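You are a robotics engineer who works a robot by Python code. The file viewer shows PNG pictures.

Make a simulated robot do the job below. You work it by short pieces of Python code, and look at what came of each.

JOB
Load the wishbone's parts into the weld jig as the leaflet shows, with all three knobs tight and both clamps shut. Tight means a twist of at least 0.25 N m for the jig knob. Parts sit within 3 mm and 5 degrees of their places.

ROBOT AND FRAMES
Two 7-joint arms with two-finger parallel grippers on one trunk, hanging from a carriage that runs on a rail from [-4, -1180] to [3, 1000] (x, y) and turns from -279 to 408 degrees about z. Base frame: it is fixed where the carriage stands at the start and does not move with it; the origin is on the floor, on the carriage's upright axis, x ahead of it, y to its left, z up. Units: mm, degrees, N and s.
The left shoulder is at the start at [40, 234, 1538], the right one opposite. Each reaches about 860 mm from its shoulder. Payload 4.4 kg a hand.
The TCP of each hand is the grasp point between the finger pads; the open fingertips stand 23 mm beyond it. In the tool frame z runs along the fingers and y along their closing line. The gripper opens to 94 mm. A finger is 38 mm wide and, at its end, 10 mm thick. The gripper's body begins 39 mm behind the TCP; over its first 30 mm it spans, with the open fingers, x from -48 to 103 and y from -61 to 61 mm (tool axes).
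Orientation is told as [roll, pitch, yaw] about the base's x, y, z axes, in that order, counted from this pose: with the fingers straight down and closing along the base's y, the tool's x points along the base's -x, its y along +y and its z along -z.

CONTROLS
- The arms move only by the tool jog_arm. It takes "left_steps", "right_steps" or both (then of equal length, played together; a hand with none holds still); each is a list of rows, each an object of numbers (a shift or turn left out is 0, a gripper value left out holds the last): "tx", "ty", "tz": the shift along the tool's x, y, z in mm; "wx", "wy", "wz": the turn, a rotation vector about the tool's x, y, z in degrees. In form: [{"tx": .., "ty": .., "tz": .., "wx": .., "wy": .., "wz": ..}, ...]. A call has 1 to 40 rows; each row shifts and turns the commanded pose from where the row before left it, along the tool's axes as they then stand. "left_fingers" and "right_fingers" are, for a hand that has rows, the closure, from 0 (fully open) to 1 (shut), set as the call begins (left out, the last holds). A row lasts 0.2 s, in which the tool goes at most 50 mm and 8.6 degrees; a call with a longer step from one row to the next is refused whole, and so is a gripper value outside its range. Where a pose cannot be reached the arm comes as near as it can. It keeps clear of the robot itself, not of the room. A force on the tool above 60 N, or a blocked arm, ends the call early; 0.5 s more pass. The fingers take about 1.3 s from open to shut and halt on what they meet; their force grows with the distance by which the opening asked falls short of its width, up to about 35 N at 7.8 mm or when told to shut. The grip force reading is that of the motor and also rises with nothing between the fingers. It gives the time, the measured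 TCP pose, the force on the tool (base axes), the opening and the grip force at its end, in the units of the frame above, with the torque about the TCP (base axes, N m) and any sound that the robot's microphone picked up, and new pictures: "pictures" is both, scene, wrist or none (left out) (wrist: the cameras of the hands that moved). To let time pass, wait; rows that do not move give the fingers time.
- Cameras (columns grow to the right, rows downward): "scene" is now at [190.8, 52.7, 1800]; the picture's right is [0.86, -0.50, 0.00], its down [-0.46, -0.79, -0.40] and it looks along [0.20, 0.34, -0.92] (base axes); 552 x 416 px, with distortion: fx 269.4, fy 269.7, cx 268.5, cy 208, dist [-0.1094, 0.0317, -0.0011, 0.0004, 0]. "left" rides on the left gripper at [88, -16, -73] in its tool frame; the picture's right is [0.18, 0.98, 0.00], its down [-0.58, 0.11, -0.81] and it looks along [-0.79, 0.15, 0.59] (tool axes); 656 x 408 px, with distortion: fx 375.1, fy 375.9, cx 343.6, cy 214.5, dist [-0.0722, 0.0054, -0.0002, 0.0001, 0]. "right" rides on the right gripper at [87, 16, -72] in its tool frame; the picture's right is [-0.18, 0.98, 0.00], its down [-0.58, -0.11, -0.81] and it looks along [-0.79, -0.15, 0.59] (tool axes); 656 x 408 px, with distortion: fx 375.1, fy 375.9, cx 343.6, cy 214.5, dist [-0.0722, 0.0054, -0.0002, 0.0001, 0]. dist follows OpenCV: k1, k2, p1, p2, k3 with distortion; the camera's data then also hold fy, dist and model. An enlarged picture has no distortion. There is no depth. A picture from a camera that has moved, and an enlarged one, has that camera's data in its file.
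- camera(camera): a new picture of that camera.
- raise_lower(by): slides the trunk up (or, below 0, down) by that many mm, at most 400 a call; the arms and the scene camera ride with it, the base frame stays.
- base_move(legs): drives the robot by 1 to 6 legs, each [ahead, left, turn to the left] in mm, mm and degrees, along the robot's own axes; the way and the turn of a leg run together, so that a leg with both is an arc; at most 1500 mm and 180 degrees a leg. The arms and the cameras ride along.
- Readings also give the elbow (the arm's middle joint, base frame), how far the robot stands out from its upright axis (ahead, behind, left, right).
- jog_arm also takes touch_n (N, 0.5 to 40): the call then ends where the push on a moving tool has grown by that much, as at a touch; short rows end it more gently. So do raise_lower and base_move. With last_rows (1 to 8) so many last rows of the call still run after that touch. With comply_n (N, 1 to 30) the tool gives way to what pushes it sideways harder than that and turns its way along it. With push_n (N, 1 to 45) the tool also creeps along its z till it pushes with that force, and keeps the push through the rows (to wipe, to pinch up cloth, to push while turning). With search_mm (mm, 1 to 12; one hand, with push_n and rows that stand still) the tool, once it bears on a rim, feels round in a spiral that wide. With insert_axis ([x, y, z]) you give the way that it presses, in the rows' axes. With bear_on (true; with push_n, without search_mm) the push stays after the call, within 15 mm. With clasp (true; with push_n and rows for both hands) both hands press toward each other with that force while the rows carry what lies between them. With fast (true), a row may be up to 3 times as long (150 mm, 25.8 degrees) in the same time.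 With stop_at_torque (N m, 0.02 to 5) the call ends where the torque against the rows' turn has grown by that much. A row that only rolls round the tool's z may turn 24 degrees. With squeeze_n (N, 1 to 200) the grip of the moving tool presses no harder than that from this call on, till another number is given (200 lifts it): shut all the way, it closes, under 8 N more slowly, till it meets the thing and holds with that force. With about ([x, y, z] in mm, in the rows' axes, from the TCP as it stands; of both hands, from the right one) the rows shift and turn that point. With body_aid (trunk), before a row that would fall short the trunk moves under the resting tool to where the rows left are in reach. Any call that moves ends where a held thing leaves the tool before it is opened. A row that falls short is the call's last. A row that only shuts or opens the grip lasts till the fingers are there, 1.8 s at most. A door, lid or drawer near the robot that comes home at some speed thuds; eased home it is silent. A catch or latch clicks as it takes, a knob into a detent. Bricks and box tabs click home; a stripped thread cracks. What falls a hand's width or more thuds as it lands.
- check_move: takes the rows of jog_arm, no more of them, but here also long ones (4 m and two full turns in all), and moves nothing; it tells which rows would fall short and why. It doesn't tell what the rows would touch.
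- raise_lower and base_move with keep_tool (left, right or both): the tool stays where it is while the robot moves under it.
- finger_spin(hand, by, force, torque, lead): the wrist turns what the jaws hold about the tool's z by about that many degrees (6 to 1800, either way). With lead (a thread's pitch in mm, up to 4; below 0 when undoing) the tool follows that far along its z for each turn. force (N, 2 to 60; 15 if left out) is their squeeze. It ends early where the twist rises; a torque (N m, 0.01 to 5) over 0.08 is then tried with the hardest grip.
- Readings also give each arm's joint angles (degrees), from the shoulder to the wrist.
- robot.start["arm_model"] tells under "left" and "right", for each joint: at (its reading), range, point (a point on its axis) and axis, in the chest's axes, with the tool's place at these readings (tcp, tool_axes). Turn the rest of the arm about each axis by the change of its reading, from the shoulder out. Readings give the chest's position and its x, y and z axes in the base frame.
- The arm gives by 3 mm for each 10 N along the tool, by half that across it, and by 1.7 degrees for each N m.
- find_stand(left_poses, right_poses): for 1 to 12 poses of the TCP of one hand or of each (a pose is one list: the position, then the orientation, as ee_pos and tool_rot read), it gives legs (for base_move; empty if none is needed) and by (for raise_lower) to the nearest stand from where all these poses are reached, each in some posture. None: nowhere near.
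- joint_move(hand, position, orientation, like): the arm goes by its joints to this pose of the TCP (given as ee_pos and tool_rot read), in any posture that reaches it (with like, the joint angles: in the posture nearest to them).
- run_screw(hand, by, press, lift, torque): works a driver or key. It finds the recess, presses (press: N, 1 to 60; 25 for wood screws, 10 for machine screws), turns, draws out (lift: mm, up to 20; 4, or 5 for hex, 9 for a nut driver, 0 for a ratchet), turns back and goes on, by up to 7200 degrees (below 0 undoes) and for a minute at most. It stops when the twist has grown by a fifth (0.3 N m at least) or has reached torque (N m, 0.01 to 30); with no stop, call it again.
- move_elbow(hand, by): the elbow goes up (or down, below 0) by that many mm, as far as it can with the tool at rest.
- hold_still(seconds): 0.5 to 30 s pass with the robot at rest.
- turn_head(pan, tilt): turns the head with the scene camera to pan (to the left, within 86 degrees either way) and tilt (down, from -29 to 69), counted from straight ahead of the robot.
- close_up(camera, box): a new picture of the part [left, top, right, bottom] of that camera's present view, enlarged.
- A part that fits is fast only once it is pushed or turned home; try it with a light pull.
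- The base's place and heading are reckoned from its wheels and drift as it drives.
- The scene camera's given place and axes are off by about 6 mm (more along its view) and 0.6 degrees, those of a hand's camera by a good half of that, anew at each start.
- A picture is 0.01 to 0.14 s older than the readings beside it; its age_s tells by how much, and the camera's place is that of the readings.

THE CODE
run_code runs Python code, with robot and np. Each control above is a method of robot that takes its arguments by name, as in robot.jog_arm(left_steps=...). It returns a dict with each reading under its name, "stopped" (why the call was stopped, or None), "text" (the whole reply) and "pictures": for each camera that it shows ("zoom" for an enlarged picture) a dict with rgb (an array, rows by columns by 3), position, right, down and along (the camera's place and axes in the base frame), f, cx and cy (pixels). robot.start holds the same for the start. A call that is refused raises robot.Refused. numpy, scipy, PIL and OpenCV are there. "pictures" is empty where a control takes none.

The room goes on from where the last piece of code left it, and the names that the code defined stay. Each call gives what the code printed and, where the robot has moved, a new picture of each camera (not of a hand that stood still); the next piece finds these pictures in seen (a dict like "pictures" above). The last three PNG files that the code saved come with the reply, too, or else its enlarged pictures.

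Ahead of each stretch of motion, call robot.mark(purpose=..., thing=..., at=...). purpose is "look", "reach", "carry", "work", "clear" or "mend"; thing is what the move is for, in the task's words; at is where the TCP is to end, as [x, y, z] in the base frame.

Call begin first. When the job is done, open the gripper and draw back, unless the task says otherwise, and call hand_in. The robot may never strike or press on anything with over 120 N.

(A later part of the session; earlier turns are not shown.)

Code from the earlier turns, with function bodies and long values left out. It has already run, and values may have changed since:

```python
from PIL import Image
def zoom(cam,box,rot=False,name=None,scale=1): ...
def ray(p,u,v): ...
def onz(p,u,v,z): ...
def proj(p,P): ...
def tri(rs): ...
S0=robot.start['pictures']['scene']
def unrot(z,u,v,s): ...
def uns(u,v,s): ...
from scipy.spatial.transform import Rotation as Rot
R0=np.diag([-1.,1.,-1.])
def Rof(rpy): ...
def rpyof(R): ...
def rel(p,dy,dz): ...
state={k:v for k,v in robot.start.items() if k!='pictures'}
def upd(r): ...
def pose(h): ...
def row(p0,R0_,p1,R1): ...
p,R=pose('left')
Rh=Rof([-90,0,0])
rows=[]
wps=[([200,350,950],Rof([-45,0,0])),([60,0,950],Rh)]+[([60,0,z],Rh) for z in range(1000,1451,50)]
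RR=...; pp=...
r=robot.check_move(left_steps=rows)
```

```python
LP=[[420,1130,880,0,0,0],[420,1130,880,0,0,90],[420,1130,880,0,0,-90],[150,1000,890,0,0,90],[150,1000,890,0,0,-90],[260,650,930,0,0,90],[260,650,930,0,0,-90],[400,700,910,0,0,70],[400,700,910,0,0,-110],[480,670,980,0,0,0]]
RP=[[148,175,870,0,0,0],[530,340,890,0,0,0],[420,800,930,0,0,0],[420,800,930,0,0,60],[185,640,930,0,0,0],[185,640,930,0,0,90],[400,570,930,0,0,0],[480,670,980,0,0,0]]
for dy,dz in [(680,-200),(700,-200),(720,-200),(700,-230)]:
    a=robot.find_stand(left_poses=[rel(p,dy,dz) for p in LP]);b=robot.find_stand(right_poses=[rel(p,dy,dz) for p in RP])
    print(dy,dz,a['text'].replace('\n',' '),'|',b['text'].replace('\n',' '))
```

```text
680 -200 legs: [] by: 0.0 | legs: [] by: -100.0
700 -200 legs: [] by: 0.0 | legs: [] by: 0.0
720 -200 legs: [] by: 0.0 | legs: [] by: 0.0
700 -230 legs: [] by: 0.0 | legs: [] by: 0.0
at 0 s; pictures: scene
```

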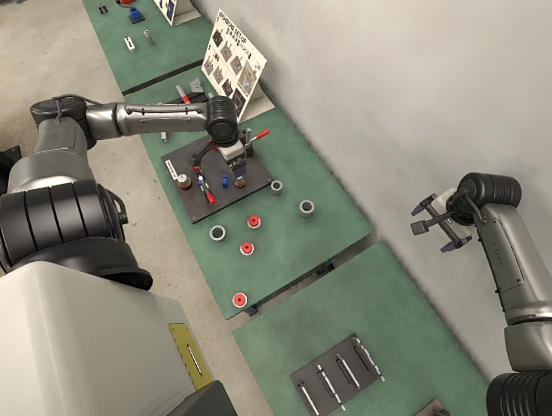

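```python
robot.mark(purpose='reach',thing='weld jig',at=[623,728,1234])
r=upd(robot.base_move(legs=[[0,702,0]]));print(r['text'])
robot.mark(purpose='look',thing='weld jig',at=[623,728,1234])
r=upd(robot.turn_head(pan=0,tilt=69));print(r['text'])
S1=r['pictures']['scene'];print({a:b for a,b in S1.items() if a!='rgb'})
L1=robot.camera(camera='left')['pictures']['left'];Rr1=robot.camera(camera='right')['pictures']['right']
```

```text
t: 3.9
left_ee_pos: [316.9, 1175.3, 1161.2]
left_tool_rot: [0.1, 0.0, -0.4]
left_contact_force: [0.3, -0.1, -0.5]
left_torque: [0.03, 0.04, -0.02]
left_finger_gap: 94.3
left_grasp_force: 0.0
left_joint angles: [-24.7, 66.4, 4.2, 116.3, 60.7, -80.9, 22.6]
left_elbow: [15.3, 1274.2, 1392.7]
right_ee_pos: [625.4, 720.5, 1234.4]
right_tool_rot: [0.1, 0.0, -0.4]
right_contact_force: [-0.3, -0.5, 0.2]
right_torque: [-0.01, 0.01, -0.03]
right_finger_gap: 93.9
right_grasp_force: 0.0
right_joint angles: [78.9, 0.8, -95.5, 53.0, -95.6, 78.9, -126.7]
right_elbow: [408.4, 488.5, 1465.5]
trunk travel left (down, up): [-675.0, 95.0]
robot x, y, heading: [6.8, 698.7, -0.4]
stands out: [677.0, 94.0, 658.0, 294.0]
chest position: [3.5, 696.7, 1536.6]
chest axes: [[1.0, -0.007, 0.0], [0.007, 1.0, -0.0003], [0.0, 0.0003, 1.0]]
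head pan, tilt: [59.7, 66.6]
t: 5.6
left_ee_pos: [317.7, 1176.9, 1162.4]
left_tool_rot: [0.1, 0.0, -0.4]
left_contact_force: [0.3, 0.5, 0.4]
left_torque: [0.02, -0.02, 0.0]
left_finger_gap: 94.3
left_grasp_force: 0.0
left_joint angles: [-24.7, 66.4, 4.2, 116.3, 60.7, -80.9, 22.6]
left_elbow: [15.3, 1274.2, 1392.7]
right_ee_pos: [624.5, 720.5, 1235.3]
right_tool_rot: [0.1, 0.0, -0.4]
right_contact_force: [-0.6, -0.2, -0.2]
right_torque: [-0.02, -0.01, -0.02]
right_finger_gap: 93.9
right_grasp_force: 0.0
right_joint angles: [78.9, 0.8, -95.5, 53.0, -95.6, 78.9, -126.7]
right_elbow: [405.7, 486.6, 1462.1]
trunk travel left (down, up): [-675.0, 95.0]
robot x, y, heading: [6.8, 699.0, -0.4]
stands out: [677.0, 94.0, 658.0, 294.0]
chest position: [2.7, 698.0, 1538.9]
chest axes: [[1.0, -0.0069, 0.0], [0.0069, 1.0, 0.0], [0.0, 0.0, 1.0]]
head pan, tilt: [0.0, 68.7]
{'position': array([ 220.7,  695.4, 1797.8]), 'right': array([-0.0076, -1.    ,  0.    ]), 'down': array([-0.9315,  0.0071, -0.3637]), 'along': array([ 0.3637, -0.0028, -0.9315]), 'f': 269.4, 'cx': 268.5, 'cy': 208.0, 'fy': 269.7, 'dist': array([-0.1094,  0.0317, -0.0011,  0.0004,  0.    ]), 'model': 'radial', 'age_s': 0.037}
at 6 s; pictures: scene, right, left
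```

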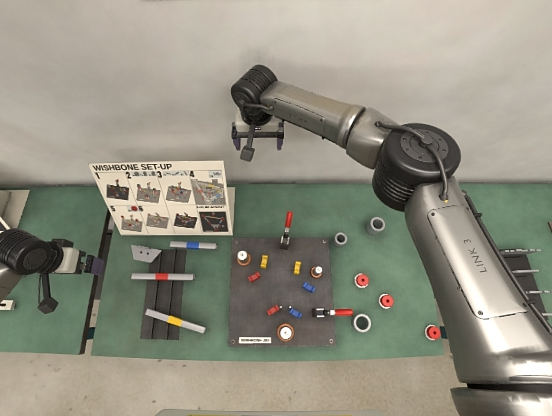

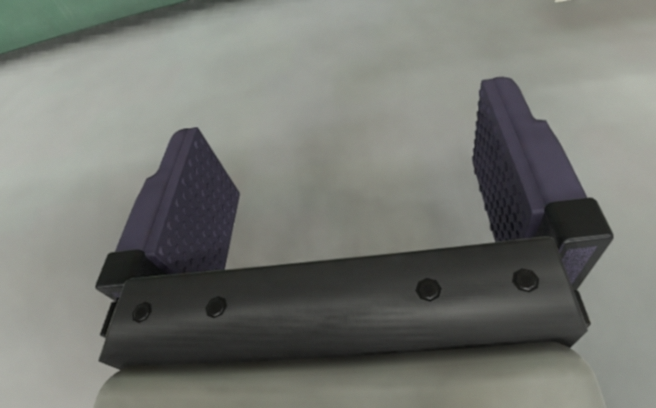

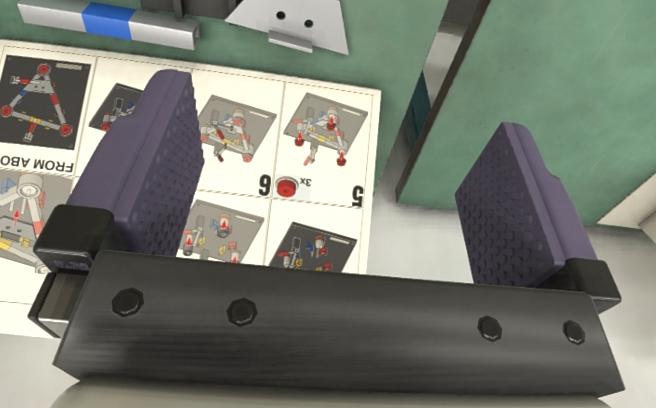

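```python
z=zoom('scene',[85,158,165,205],False,'a.png',2.4)
z=zoom('scene',[155,158,235,210],False,'b.png',2.4)
z=zoom('scene',[110,195,240,240],False,'c.png',2.4)
```

```text
at 6 s; pictures: a.png, b.png, c.png
```

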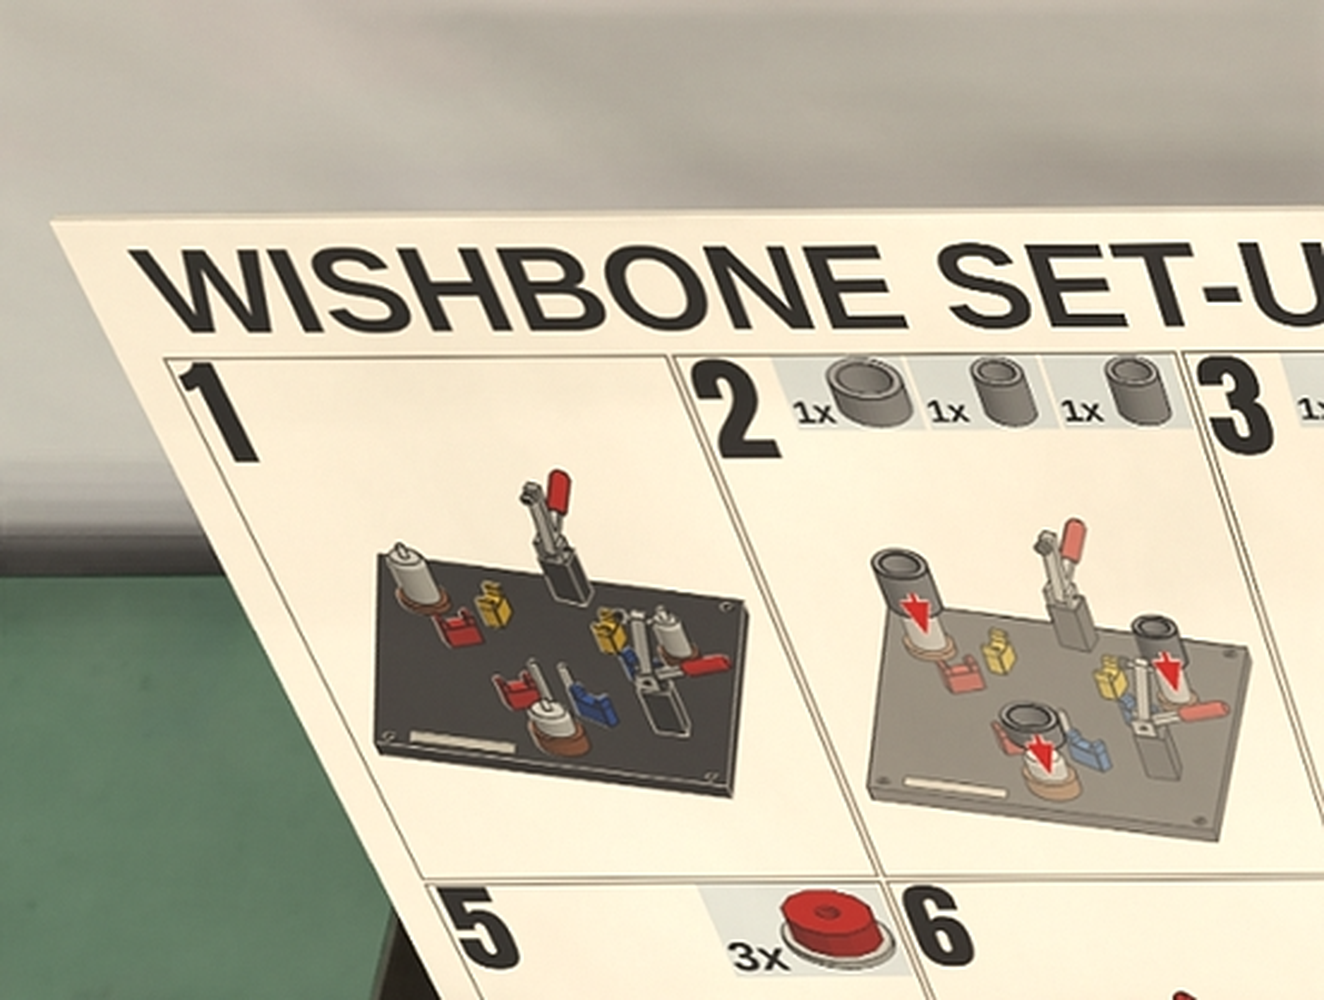

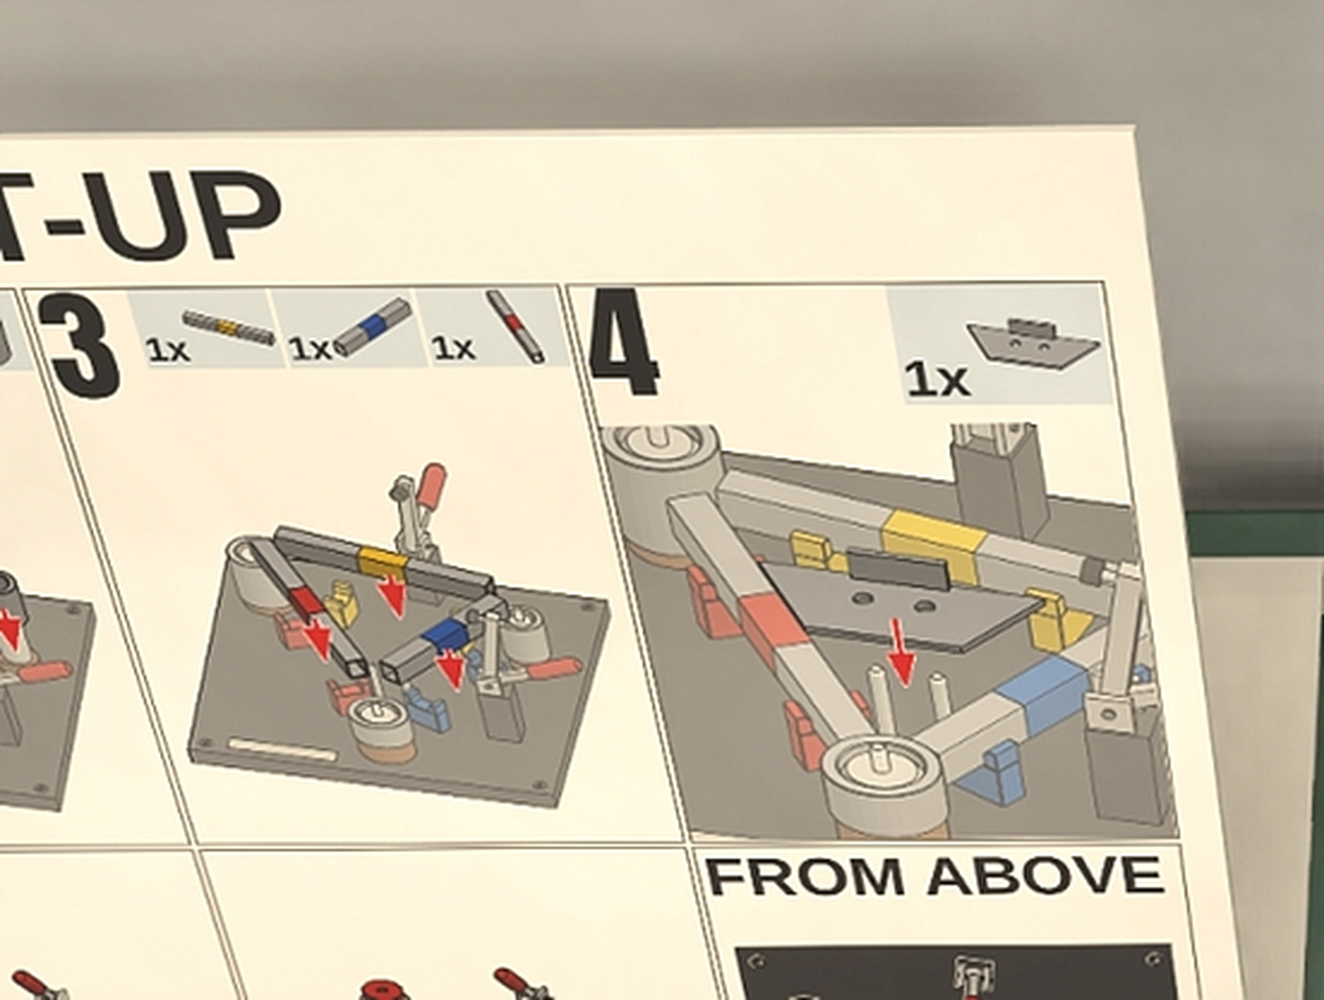

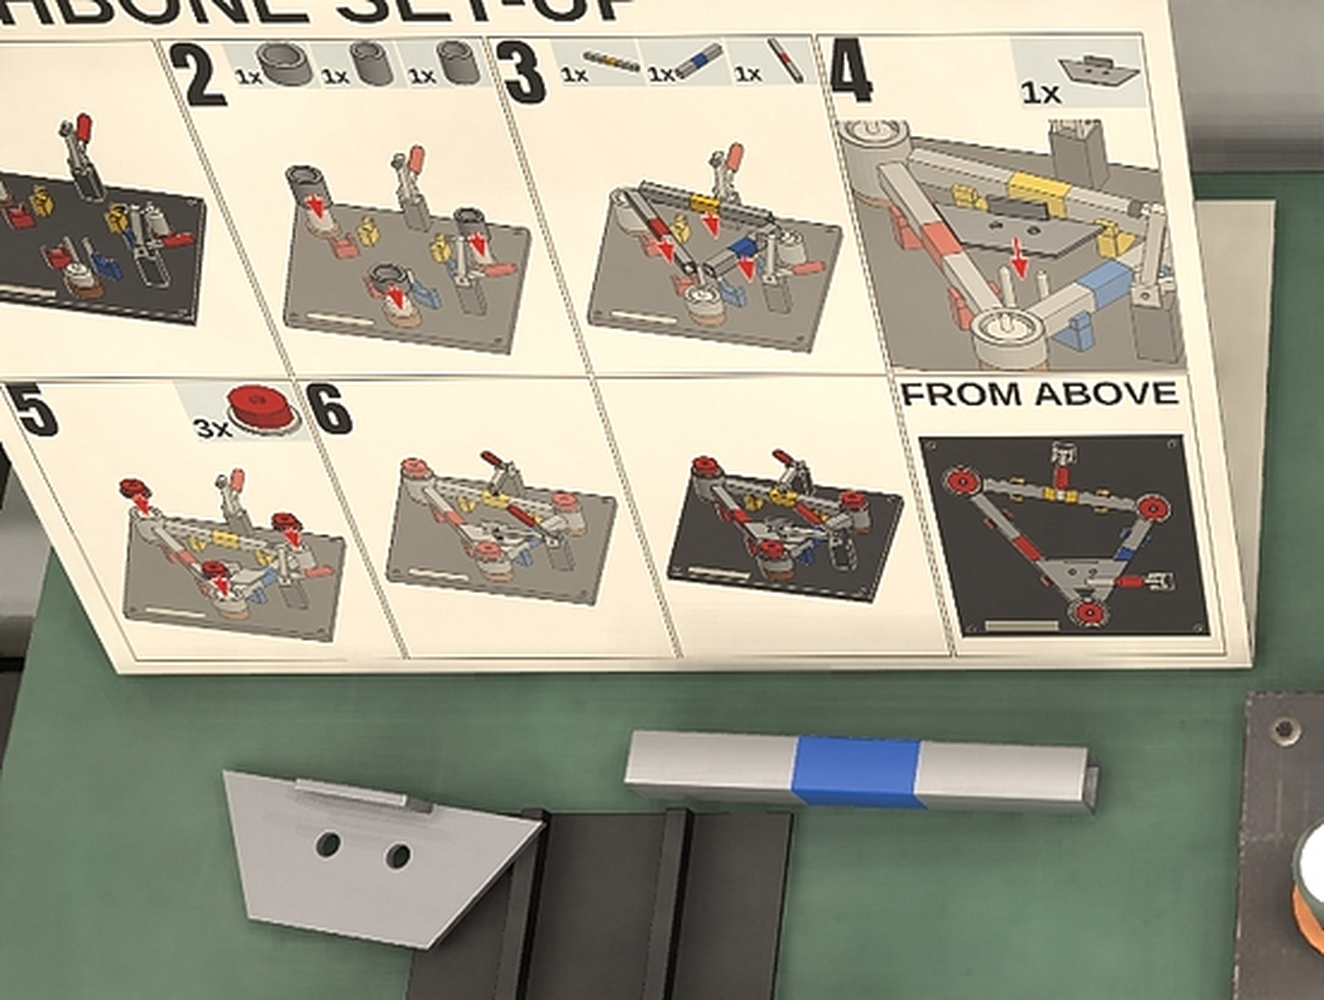

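```python
z=zoom('left',[190,80,385,210],True,'a.png',2)
gL1=zoom('left',[220,0,360,70],True,'b.png',2)
bL1=zoom('left',[0,0,220,70],True,'c.png',2)
```

```text
at 6 s; pictures: a.png, b.png, c.png
```

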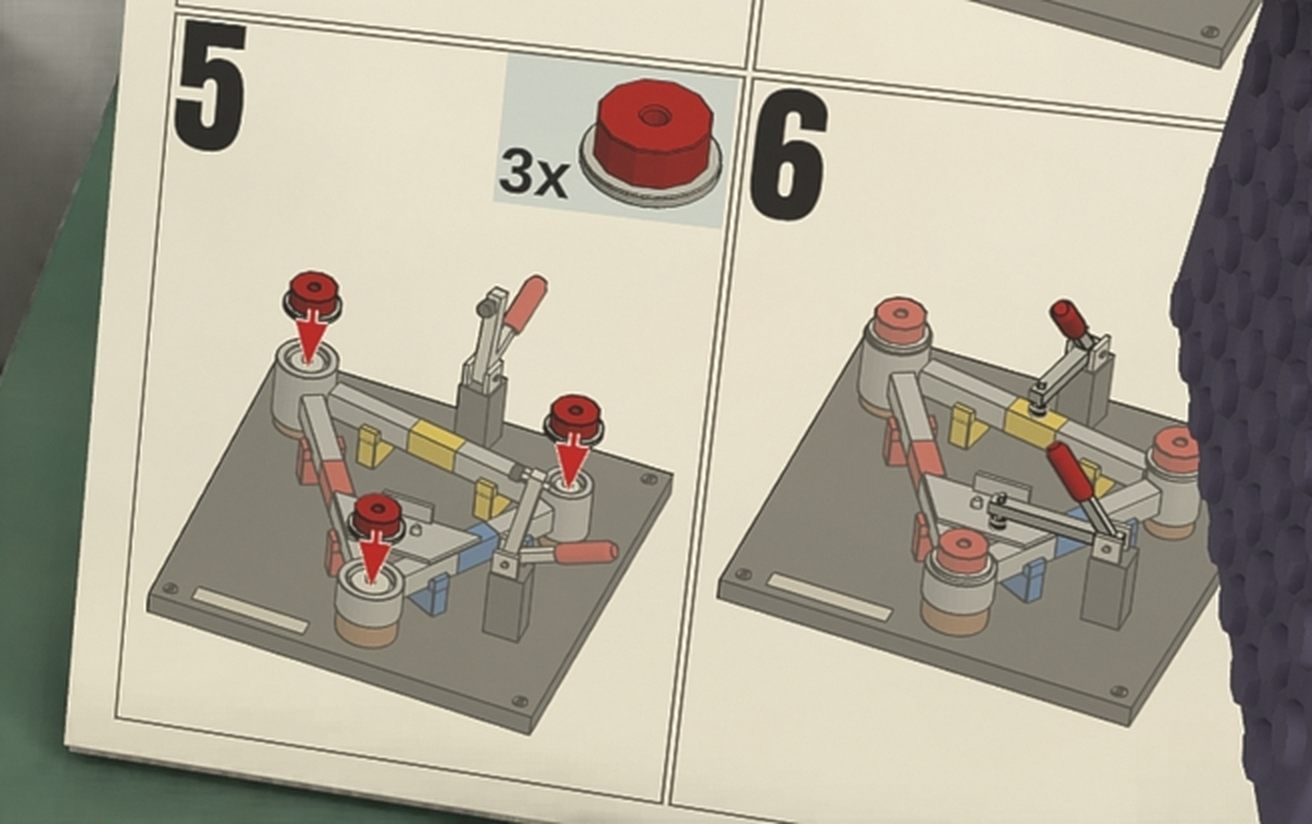

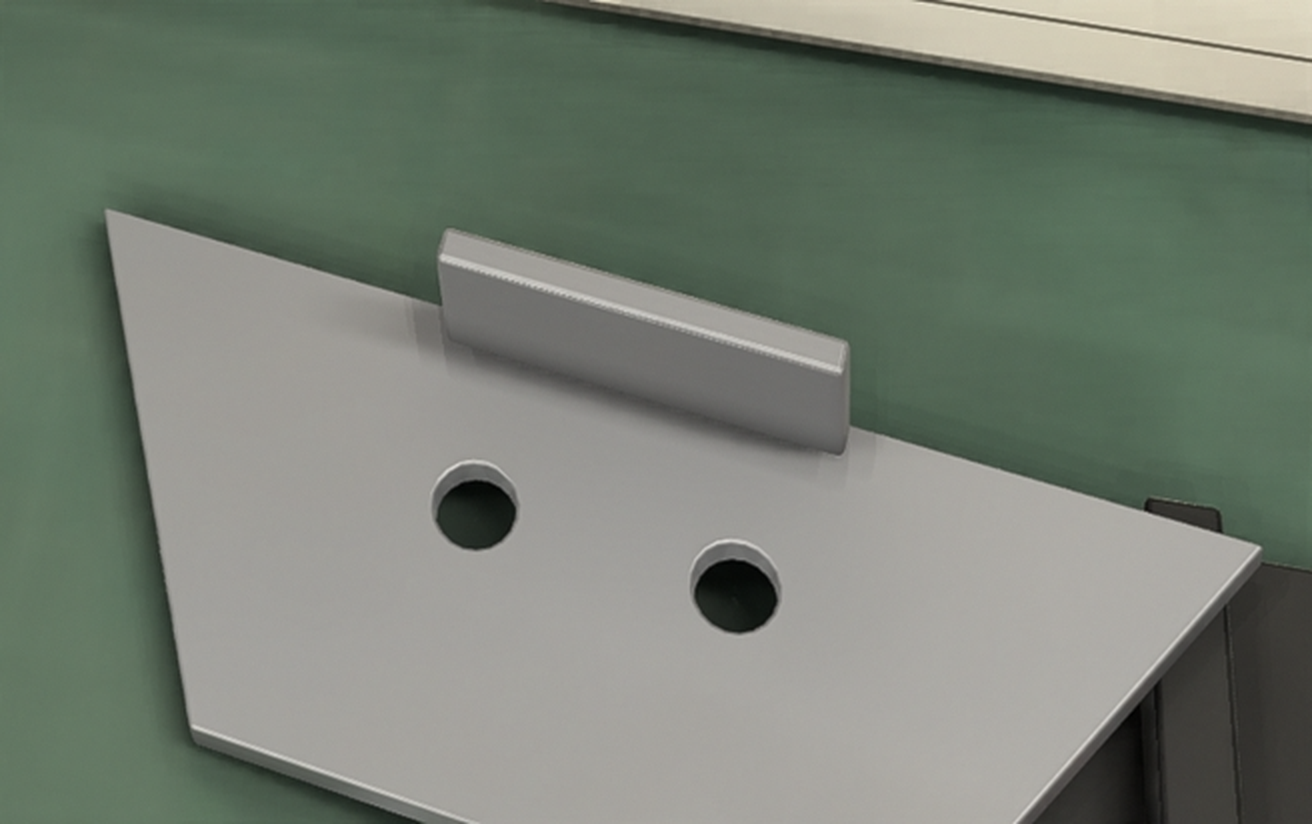

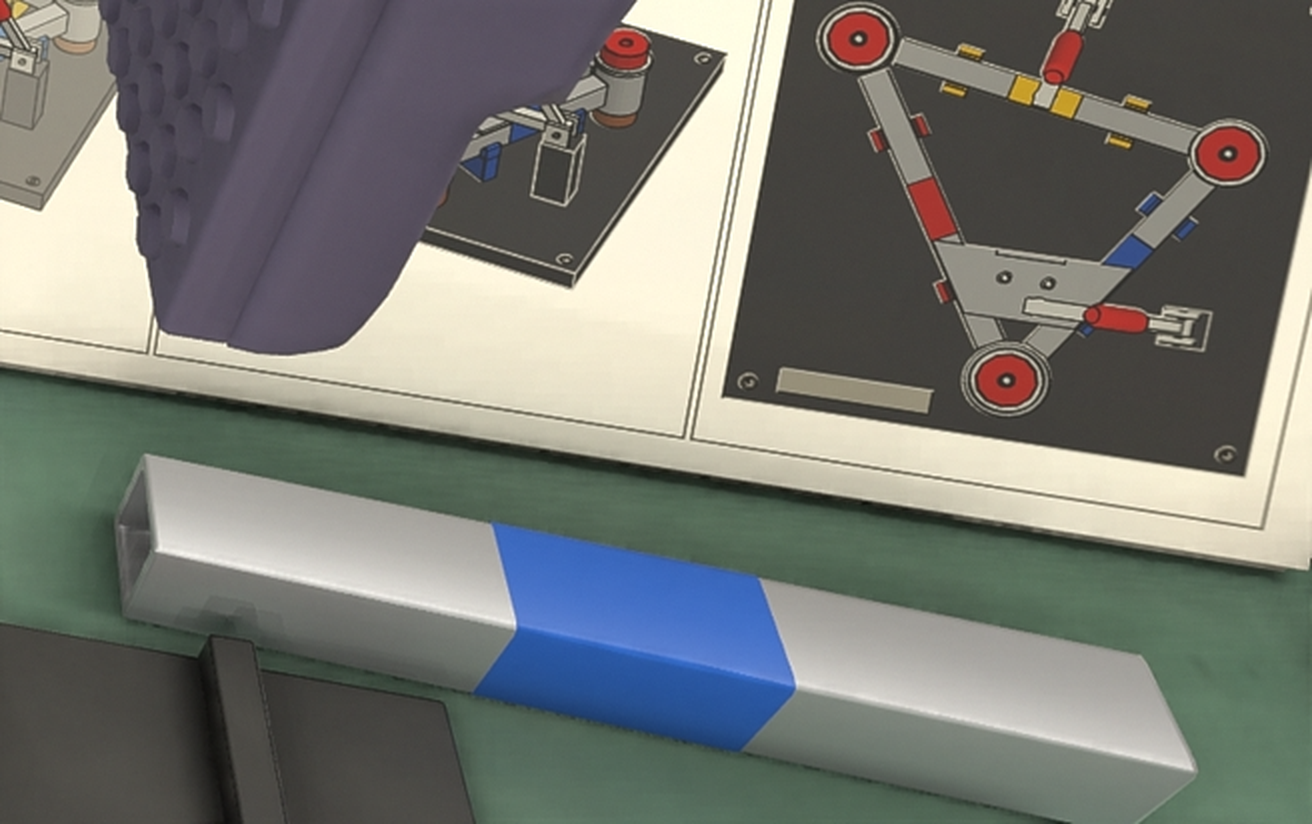

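```python
jA1=zoom('scene',[222,205,342,295],False,'a.png',2.4)
jB1=zoom('scene',[222,270,342,360],False,'b.png',2.4)
tA1=zoom('scene',[105,235,235,345],False,'c.png',2.4)
kA1=zoom('scene',[325,210,405,275])
kB1=zoom('scene',[325,268,445,345])
```

```text
at 6 s; pictures: a.png, b.png, c.png
```

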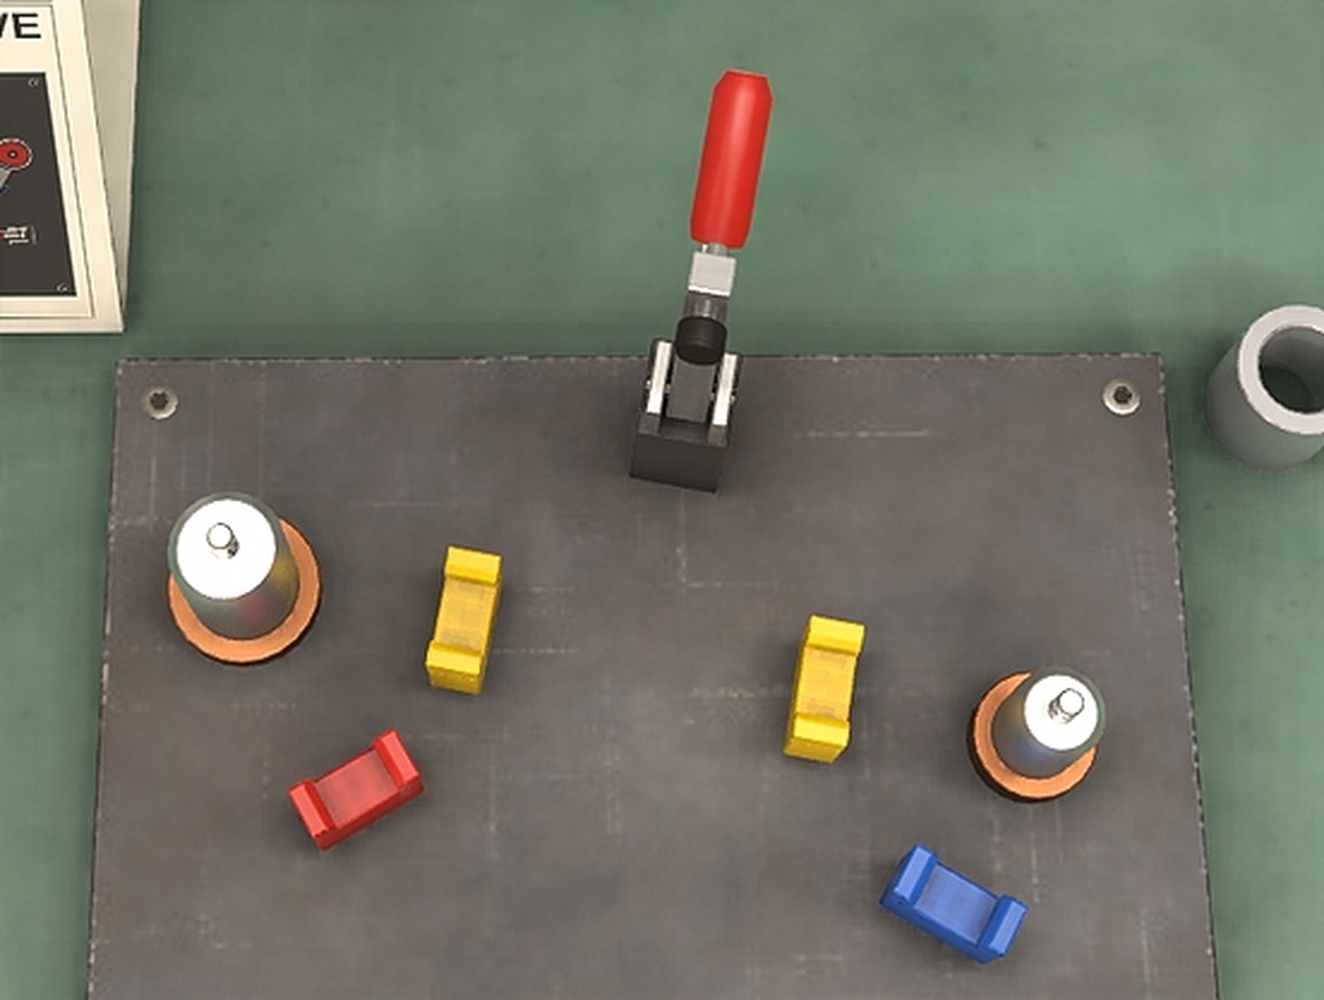

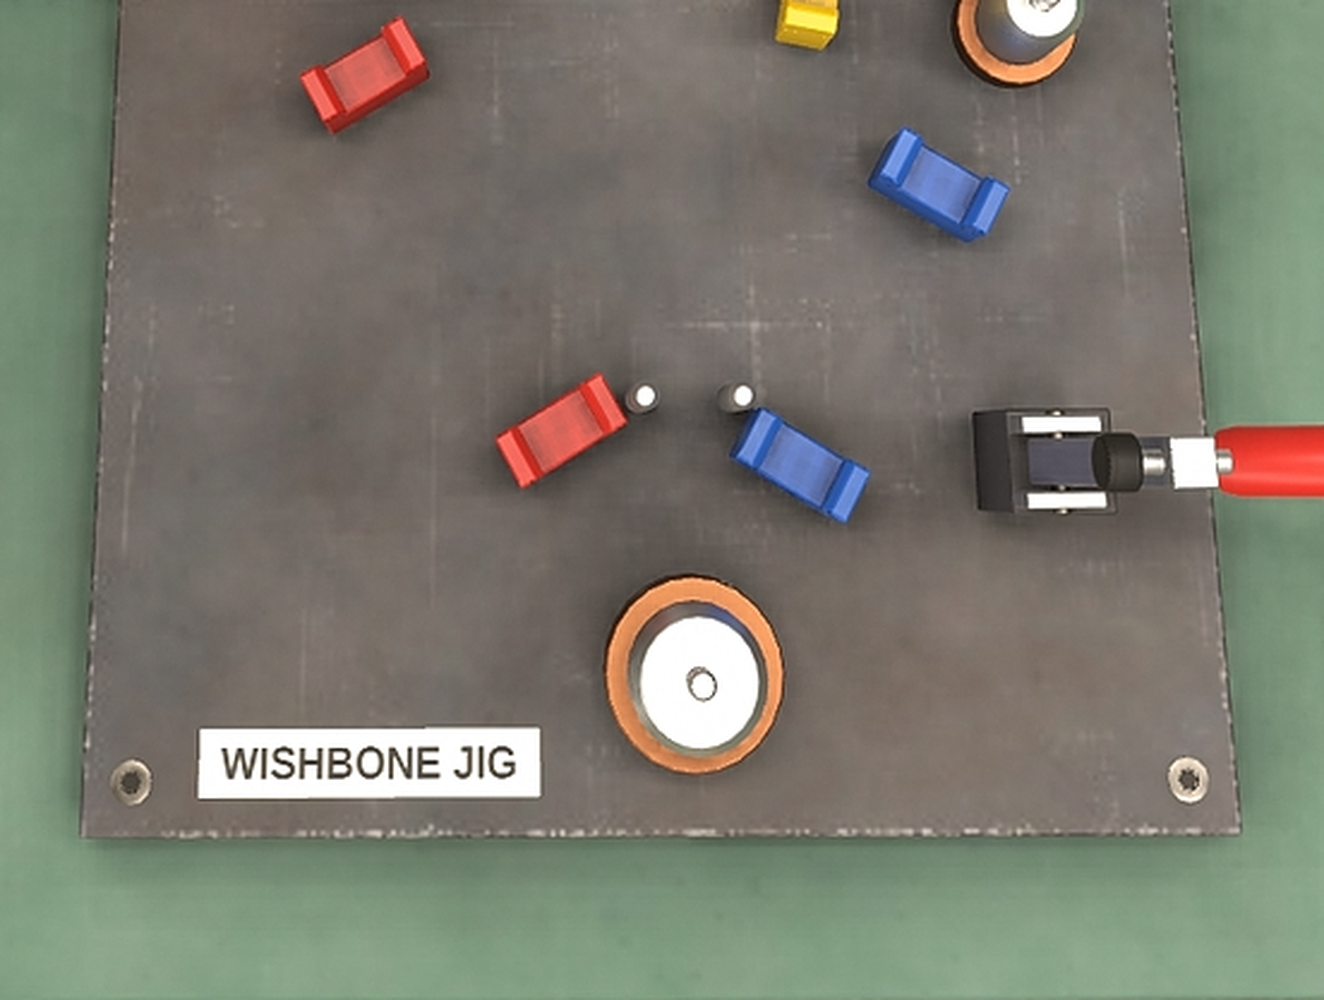

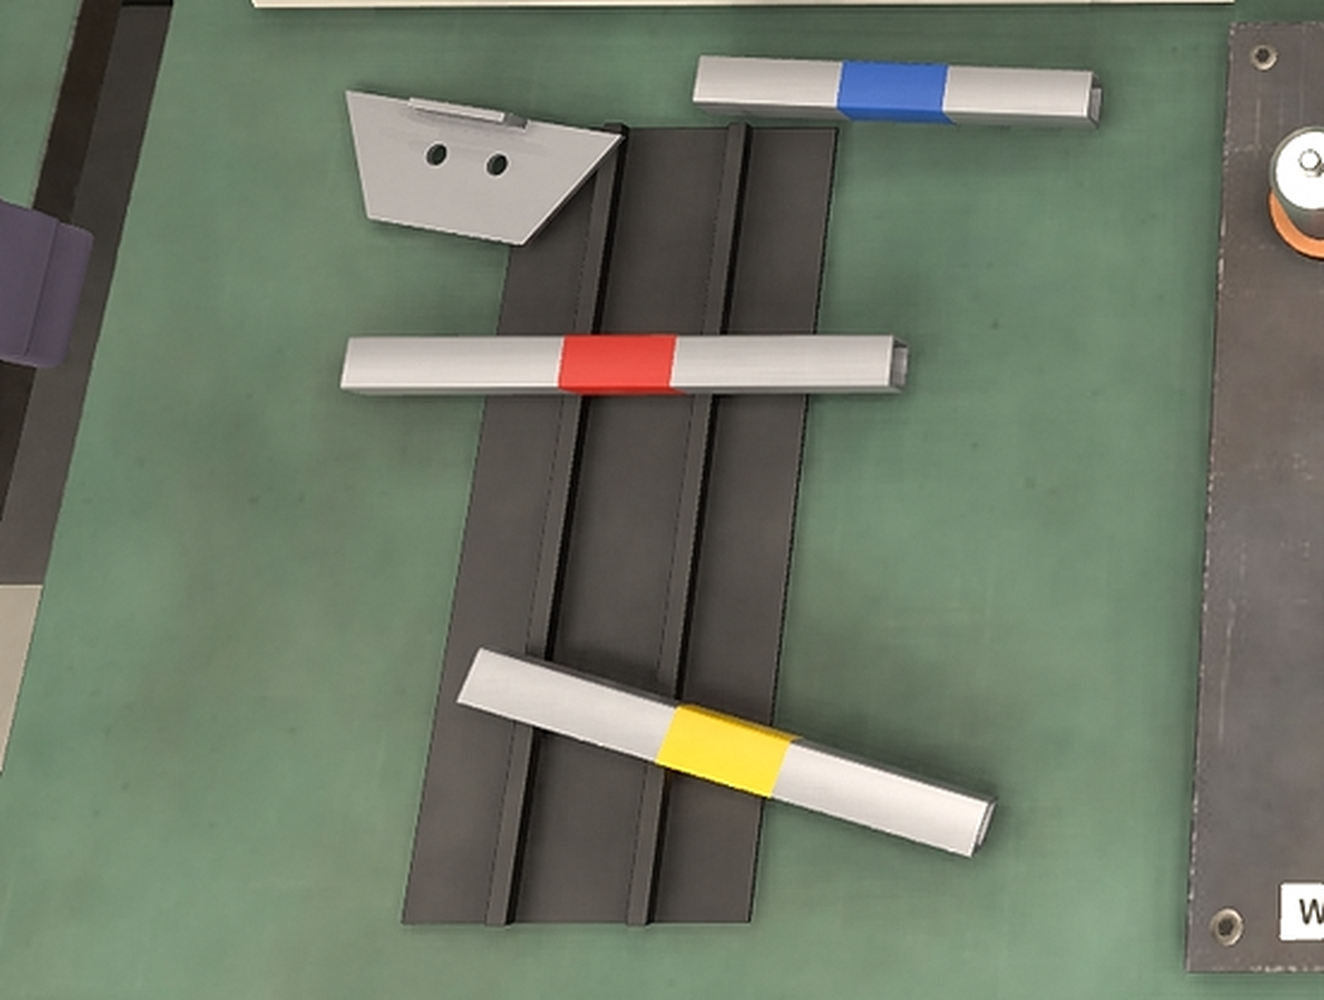

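```python
import os,glob,json
print(sorted(os.listdir('.')))
im=Image.open(sorted(glob.glob('*003_zoom.png'))[0]);print(im.info)
Image.fromarray(kA1['rgb']).resize((1324,1000),Image.LANCZOS).save('a.png')
Image.fromarray(kB1['rgb']).resize((1324,1000),Image.LANCZOS).save('b.png')
im.resize((1324,1000),Image.LANCZOS).save('c.png')
print(kA1['rgb'].shape,im.size)
```

```text
['.link', '.mark', '.new', '.shown', 'a.png', 'b.png', 'c.png', 'now.json', 'pics', 'printed.txt']
Traceback (most recent call last):
  File "code14", line 3, in <module>
    im=Image.open(sorted(glob.glob('*003_zoom.png'))[0]);print(im.info)
                  ~~~~~~~~~~~~~~~~~~~~~~~~~~~~~~~~~~^^^
IndexError: list index out of range
at 6 s; pictures: none, as the robot has not moved
```

```python
print(sorted(os.listdir('pics')))
im=Image.open(sorted(glob.glob('pics/*003_zoom.png'))[0]);print(im.info)
Image.fromarray(kA1['rgb']).resize((1324,1000),Image.LANCZOS).save('a.png')
Image.fromarray(kB1['rgb']).resize((1324,1000),Image.LANCZOS).save('b.png')
im.resize((1324,1000),Image.LANCZOS).save('c.png')
print(kA1['rgb'].shape,im.size)
```

```text
['000_left.json', '000_left.png', '000_right.json', '000_right.png', '000_scene.json', '000_scene.png', '001_left.json', '001_left.png', '001_right.json', '001_right.png', '001_scene.json', '001_scene.png', '002_zoom.json', '002_zoom.png', '003_zoom.json', '003_zoom.png', '004_zoom.json', '004_zoom.png', '005_zoom.json', '005_zoom.png', '006_zoom.json', '006_zoom.png', '007_zoom.json', '007_zoom.png', '008_zoom.json', '008_zoom.png', '009_zoom.json', '009_zoom.png', '010_zoom.json', '010_zoom.png', '011_zoom.json', '011_zoom.png', '012_zoom.json', '012_zoom.png', '013_zoom.json', '013_zoom.png', '014_zoom.json', '014_zoom.png', '015_zoom.json', '015_zoom.png',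 '016_zoom.json', '016_zoom.png', '018_left.json', '018_left.png', '018_right.json', '018_right.png', '018_scene.json', '018_scene.png', '043_left.json', '043_left.png', '043_right.json', '043_right.png', '043_scene.json', '043_scene.png', '045_left.json', '045_left.png', '045_right.json', '045_right.png', '045_scene.json', '045_scene.png', '054_left.json', '054_left.png', '054_right.json', '054_right.png', '054_scene.json', '054_scene.png', '055_scene.json', '055_scene.png', '056_scene.json', '056_scene.png', '057_left.json', '057_left.png', '058_right.json', '058_right.png', '059_left.json', '059_left.png', '059_right.json', '059_right.png', '059_scene.json', '059_scene.png', '060_zoom.json', '060_zoom.png', '061_zoom.json', '061_zoom.png', '062_zoom.json', '062_zoom.png', '063_zoom.json', '063_zoom.png', '064_zoom.json', '064_zoom.png', '065_zoom.json', '065_zoom.png', '066_zoom.json', '066_zoom.png', '067_zoom.json', '067_zoom.png', '068_zoom.json', '068_zoom.png', '069_zoom.json', '069_zoom.png', '070_zoom.json', '070_zoom.png']
{}
(417, 552, 3) (552, 417)
at 6 s; pictures: a.png, b.png, c.png
```

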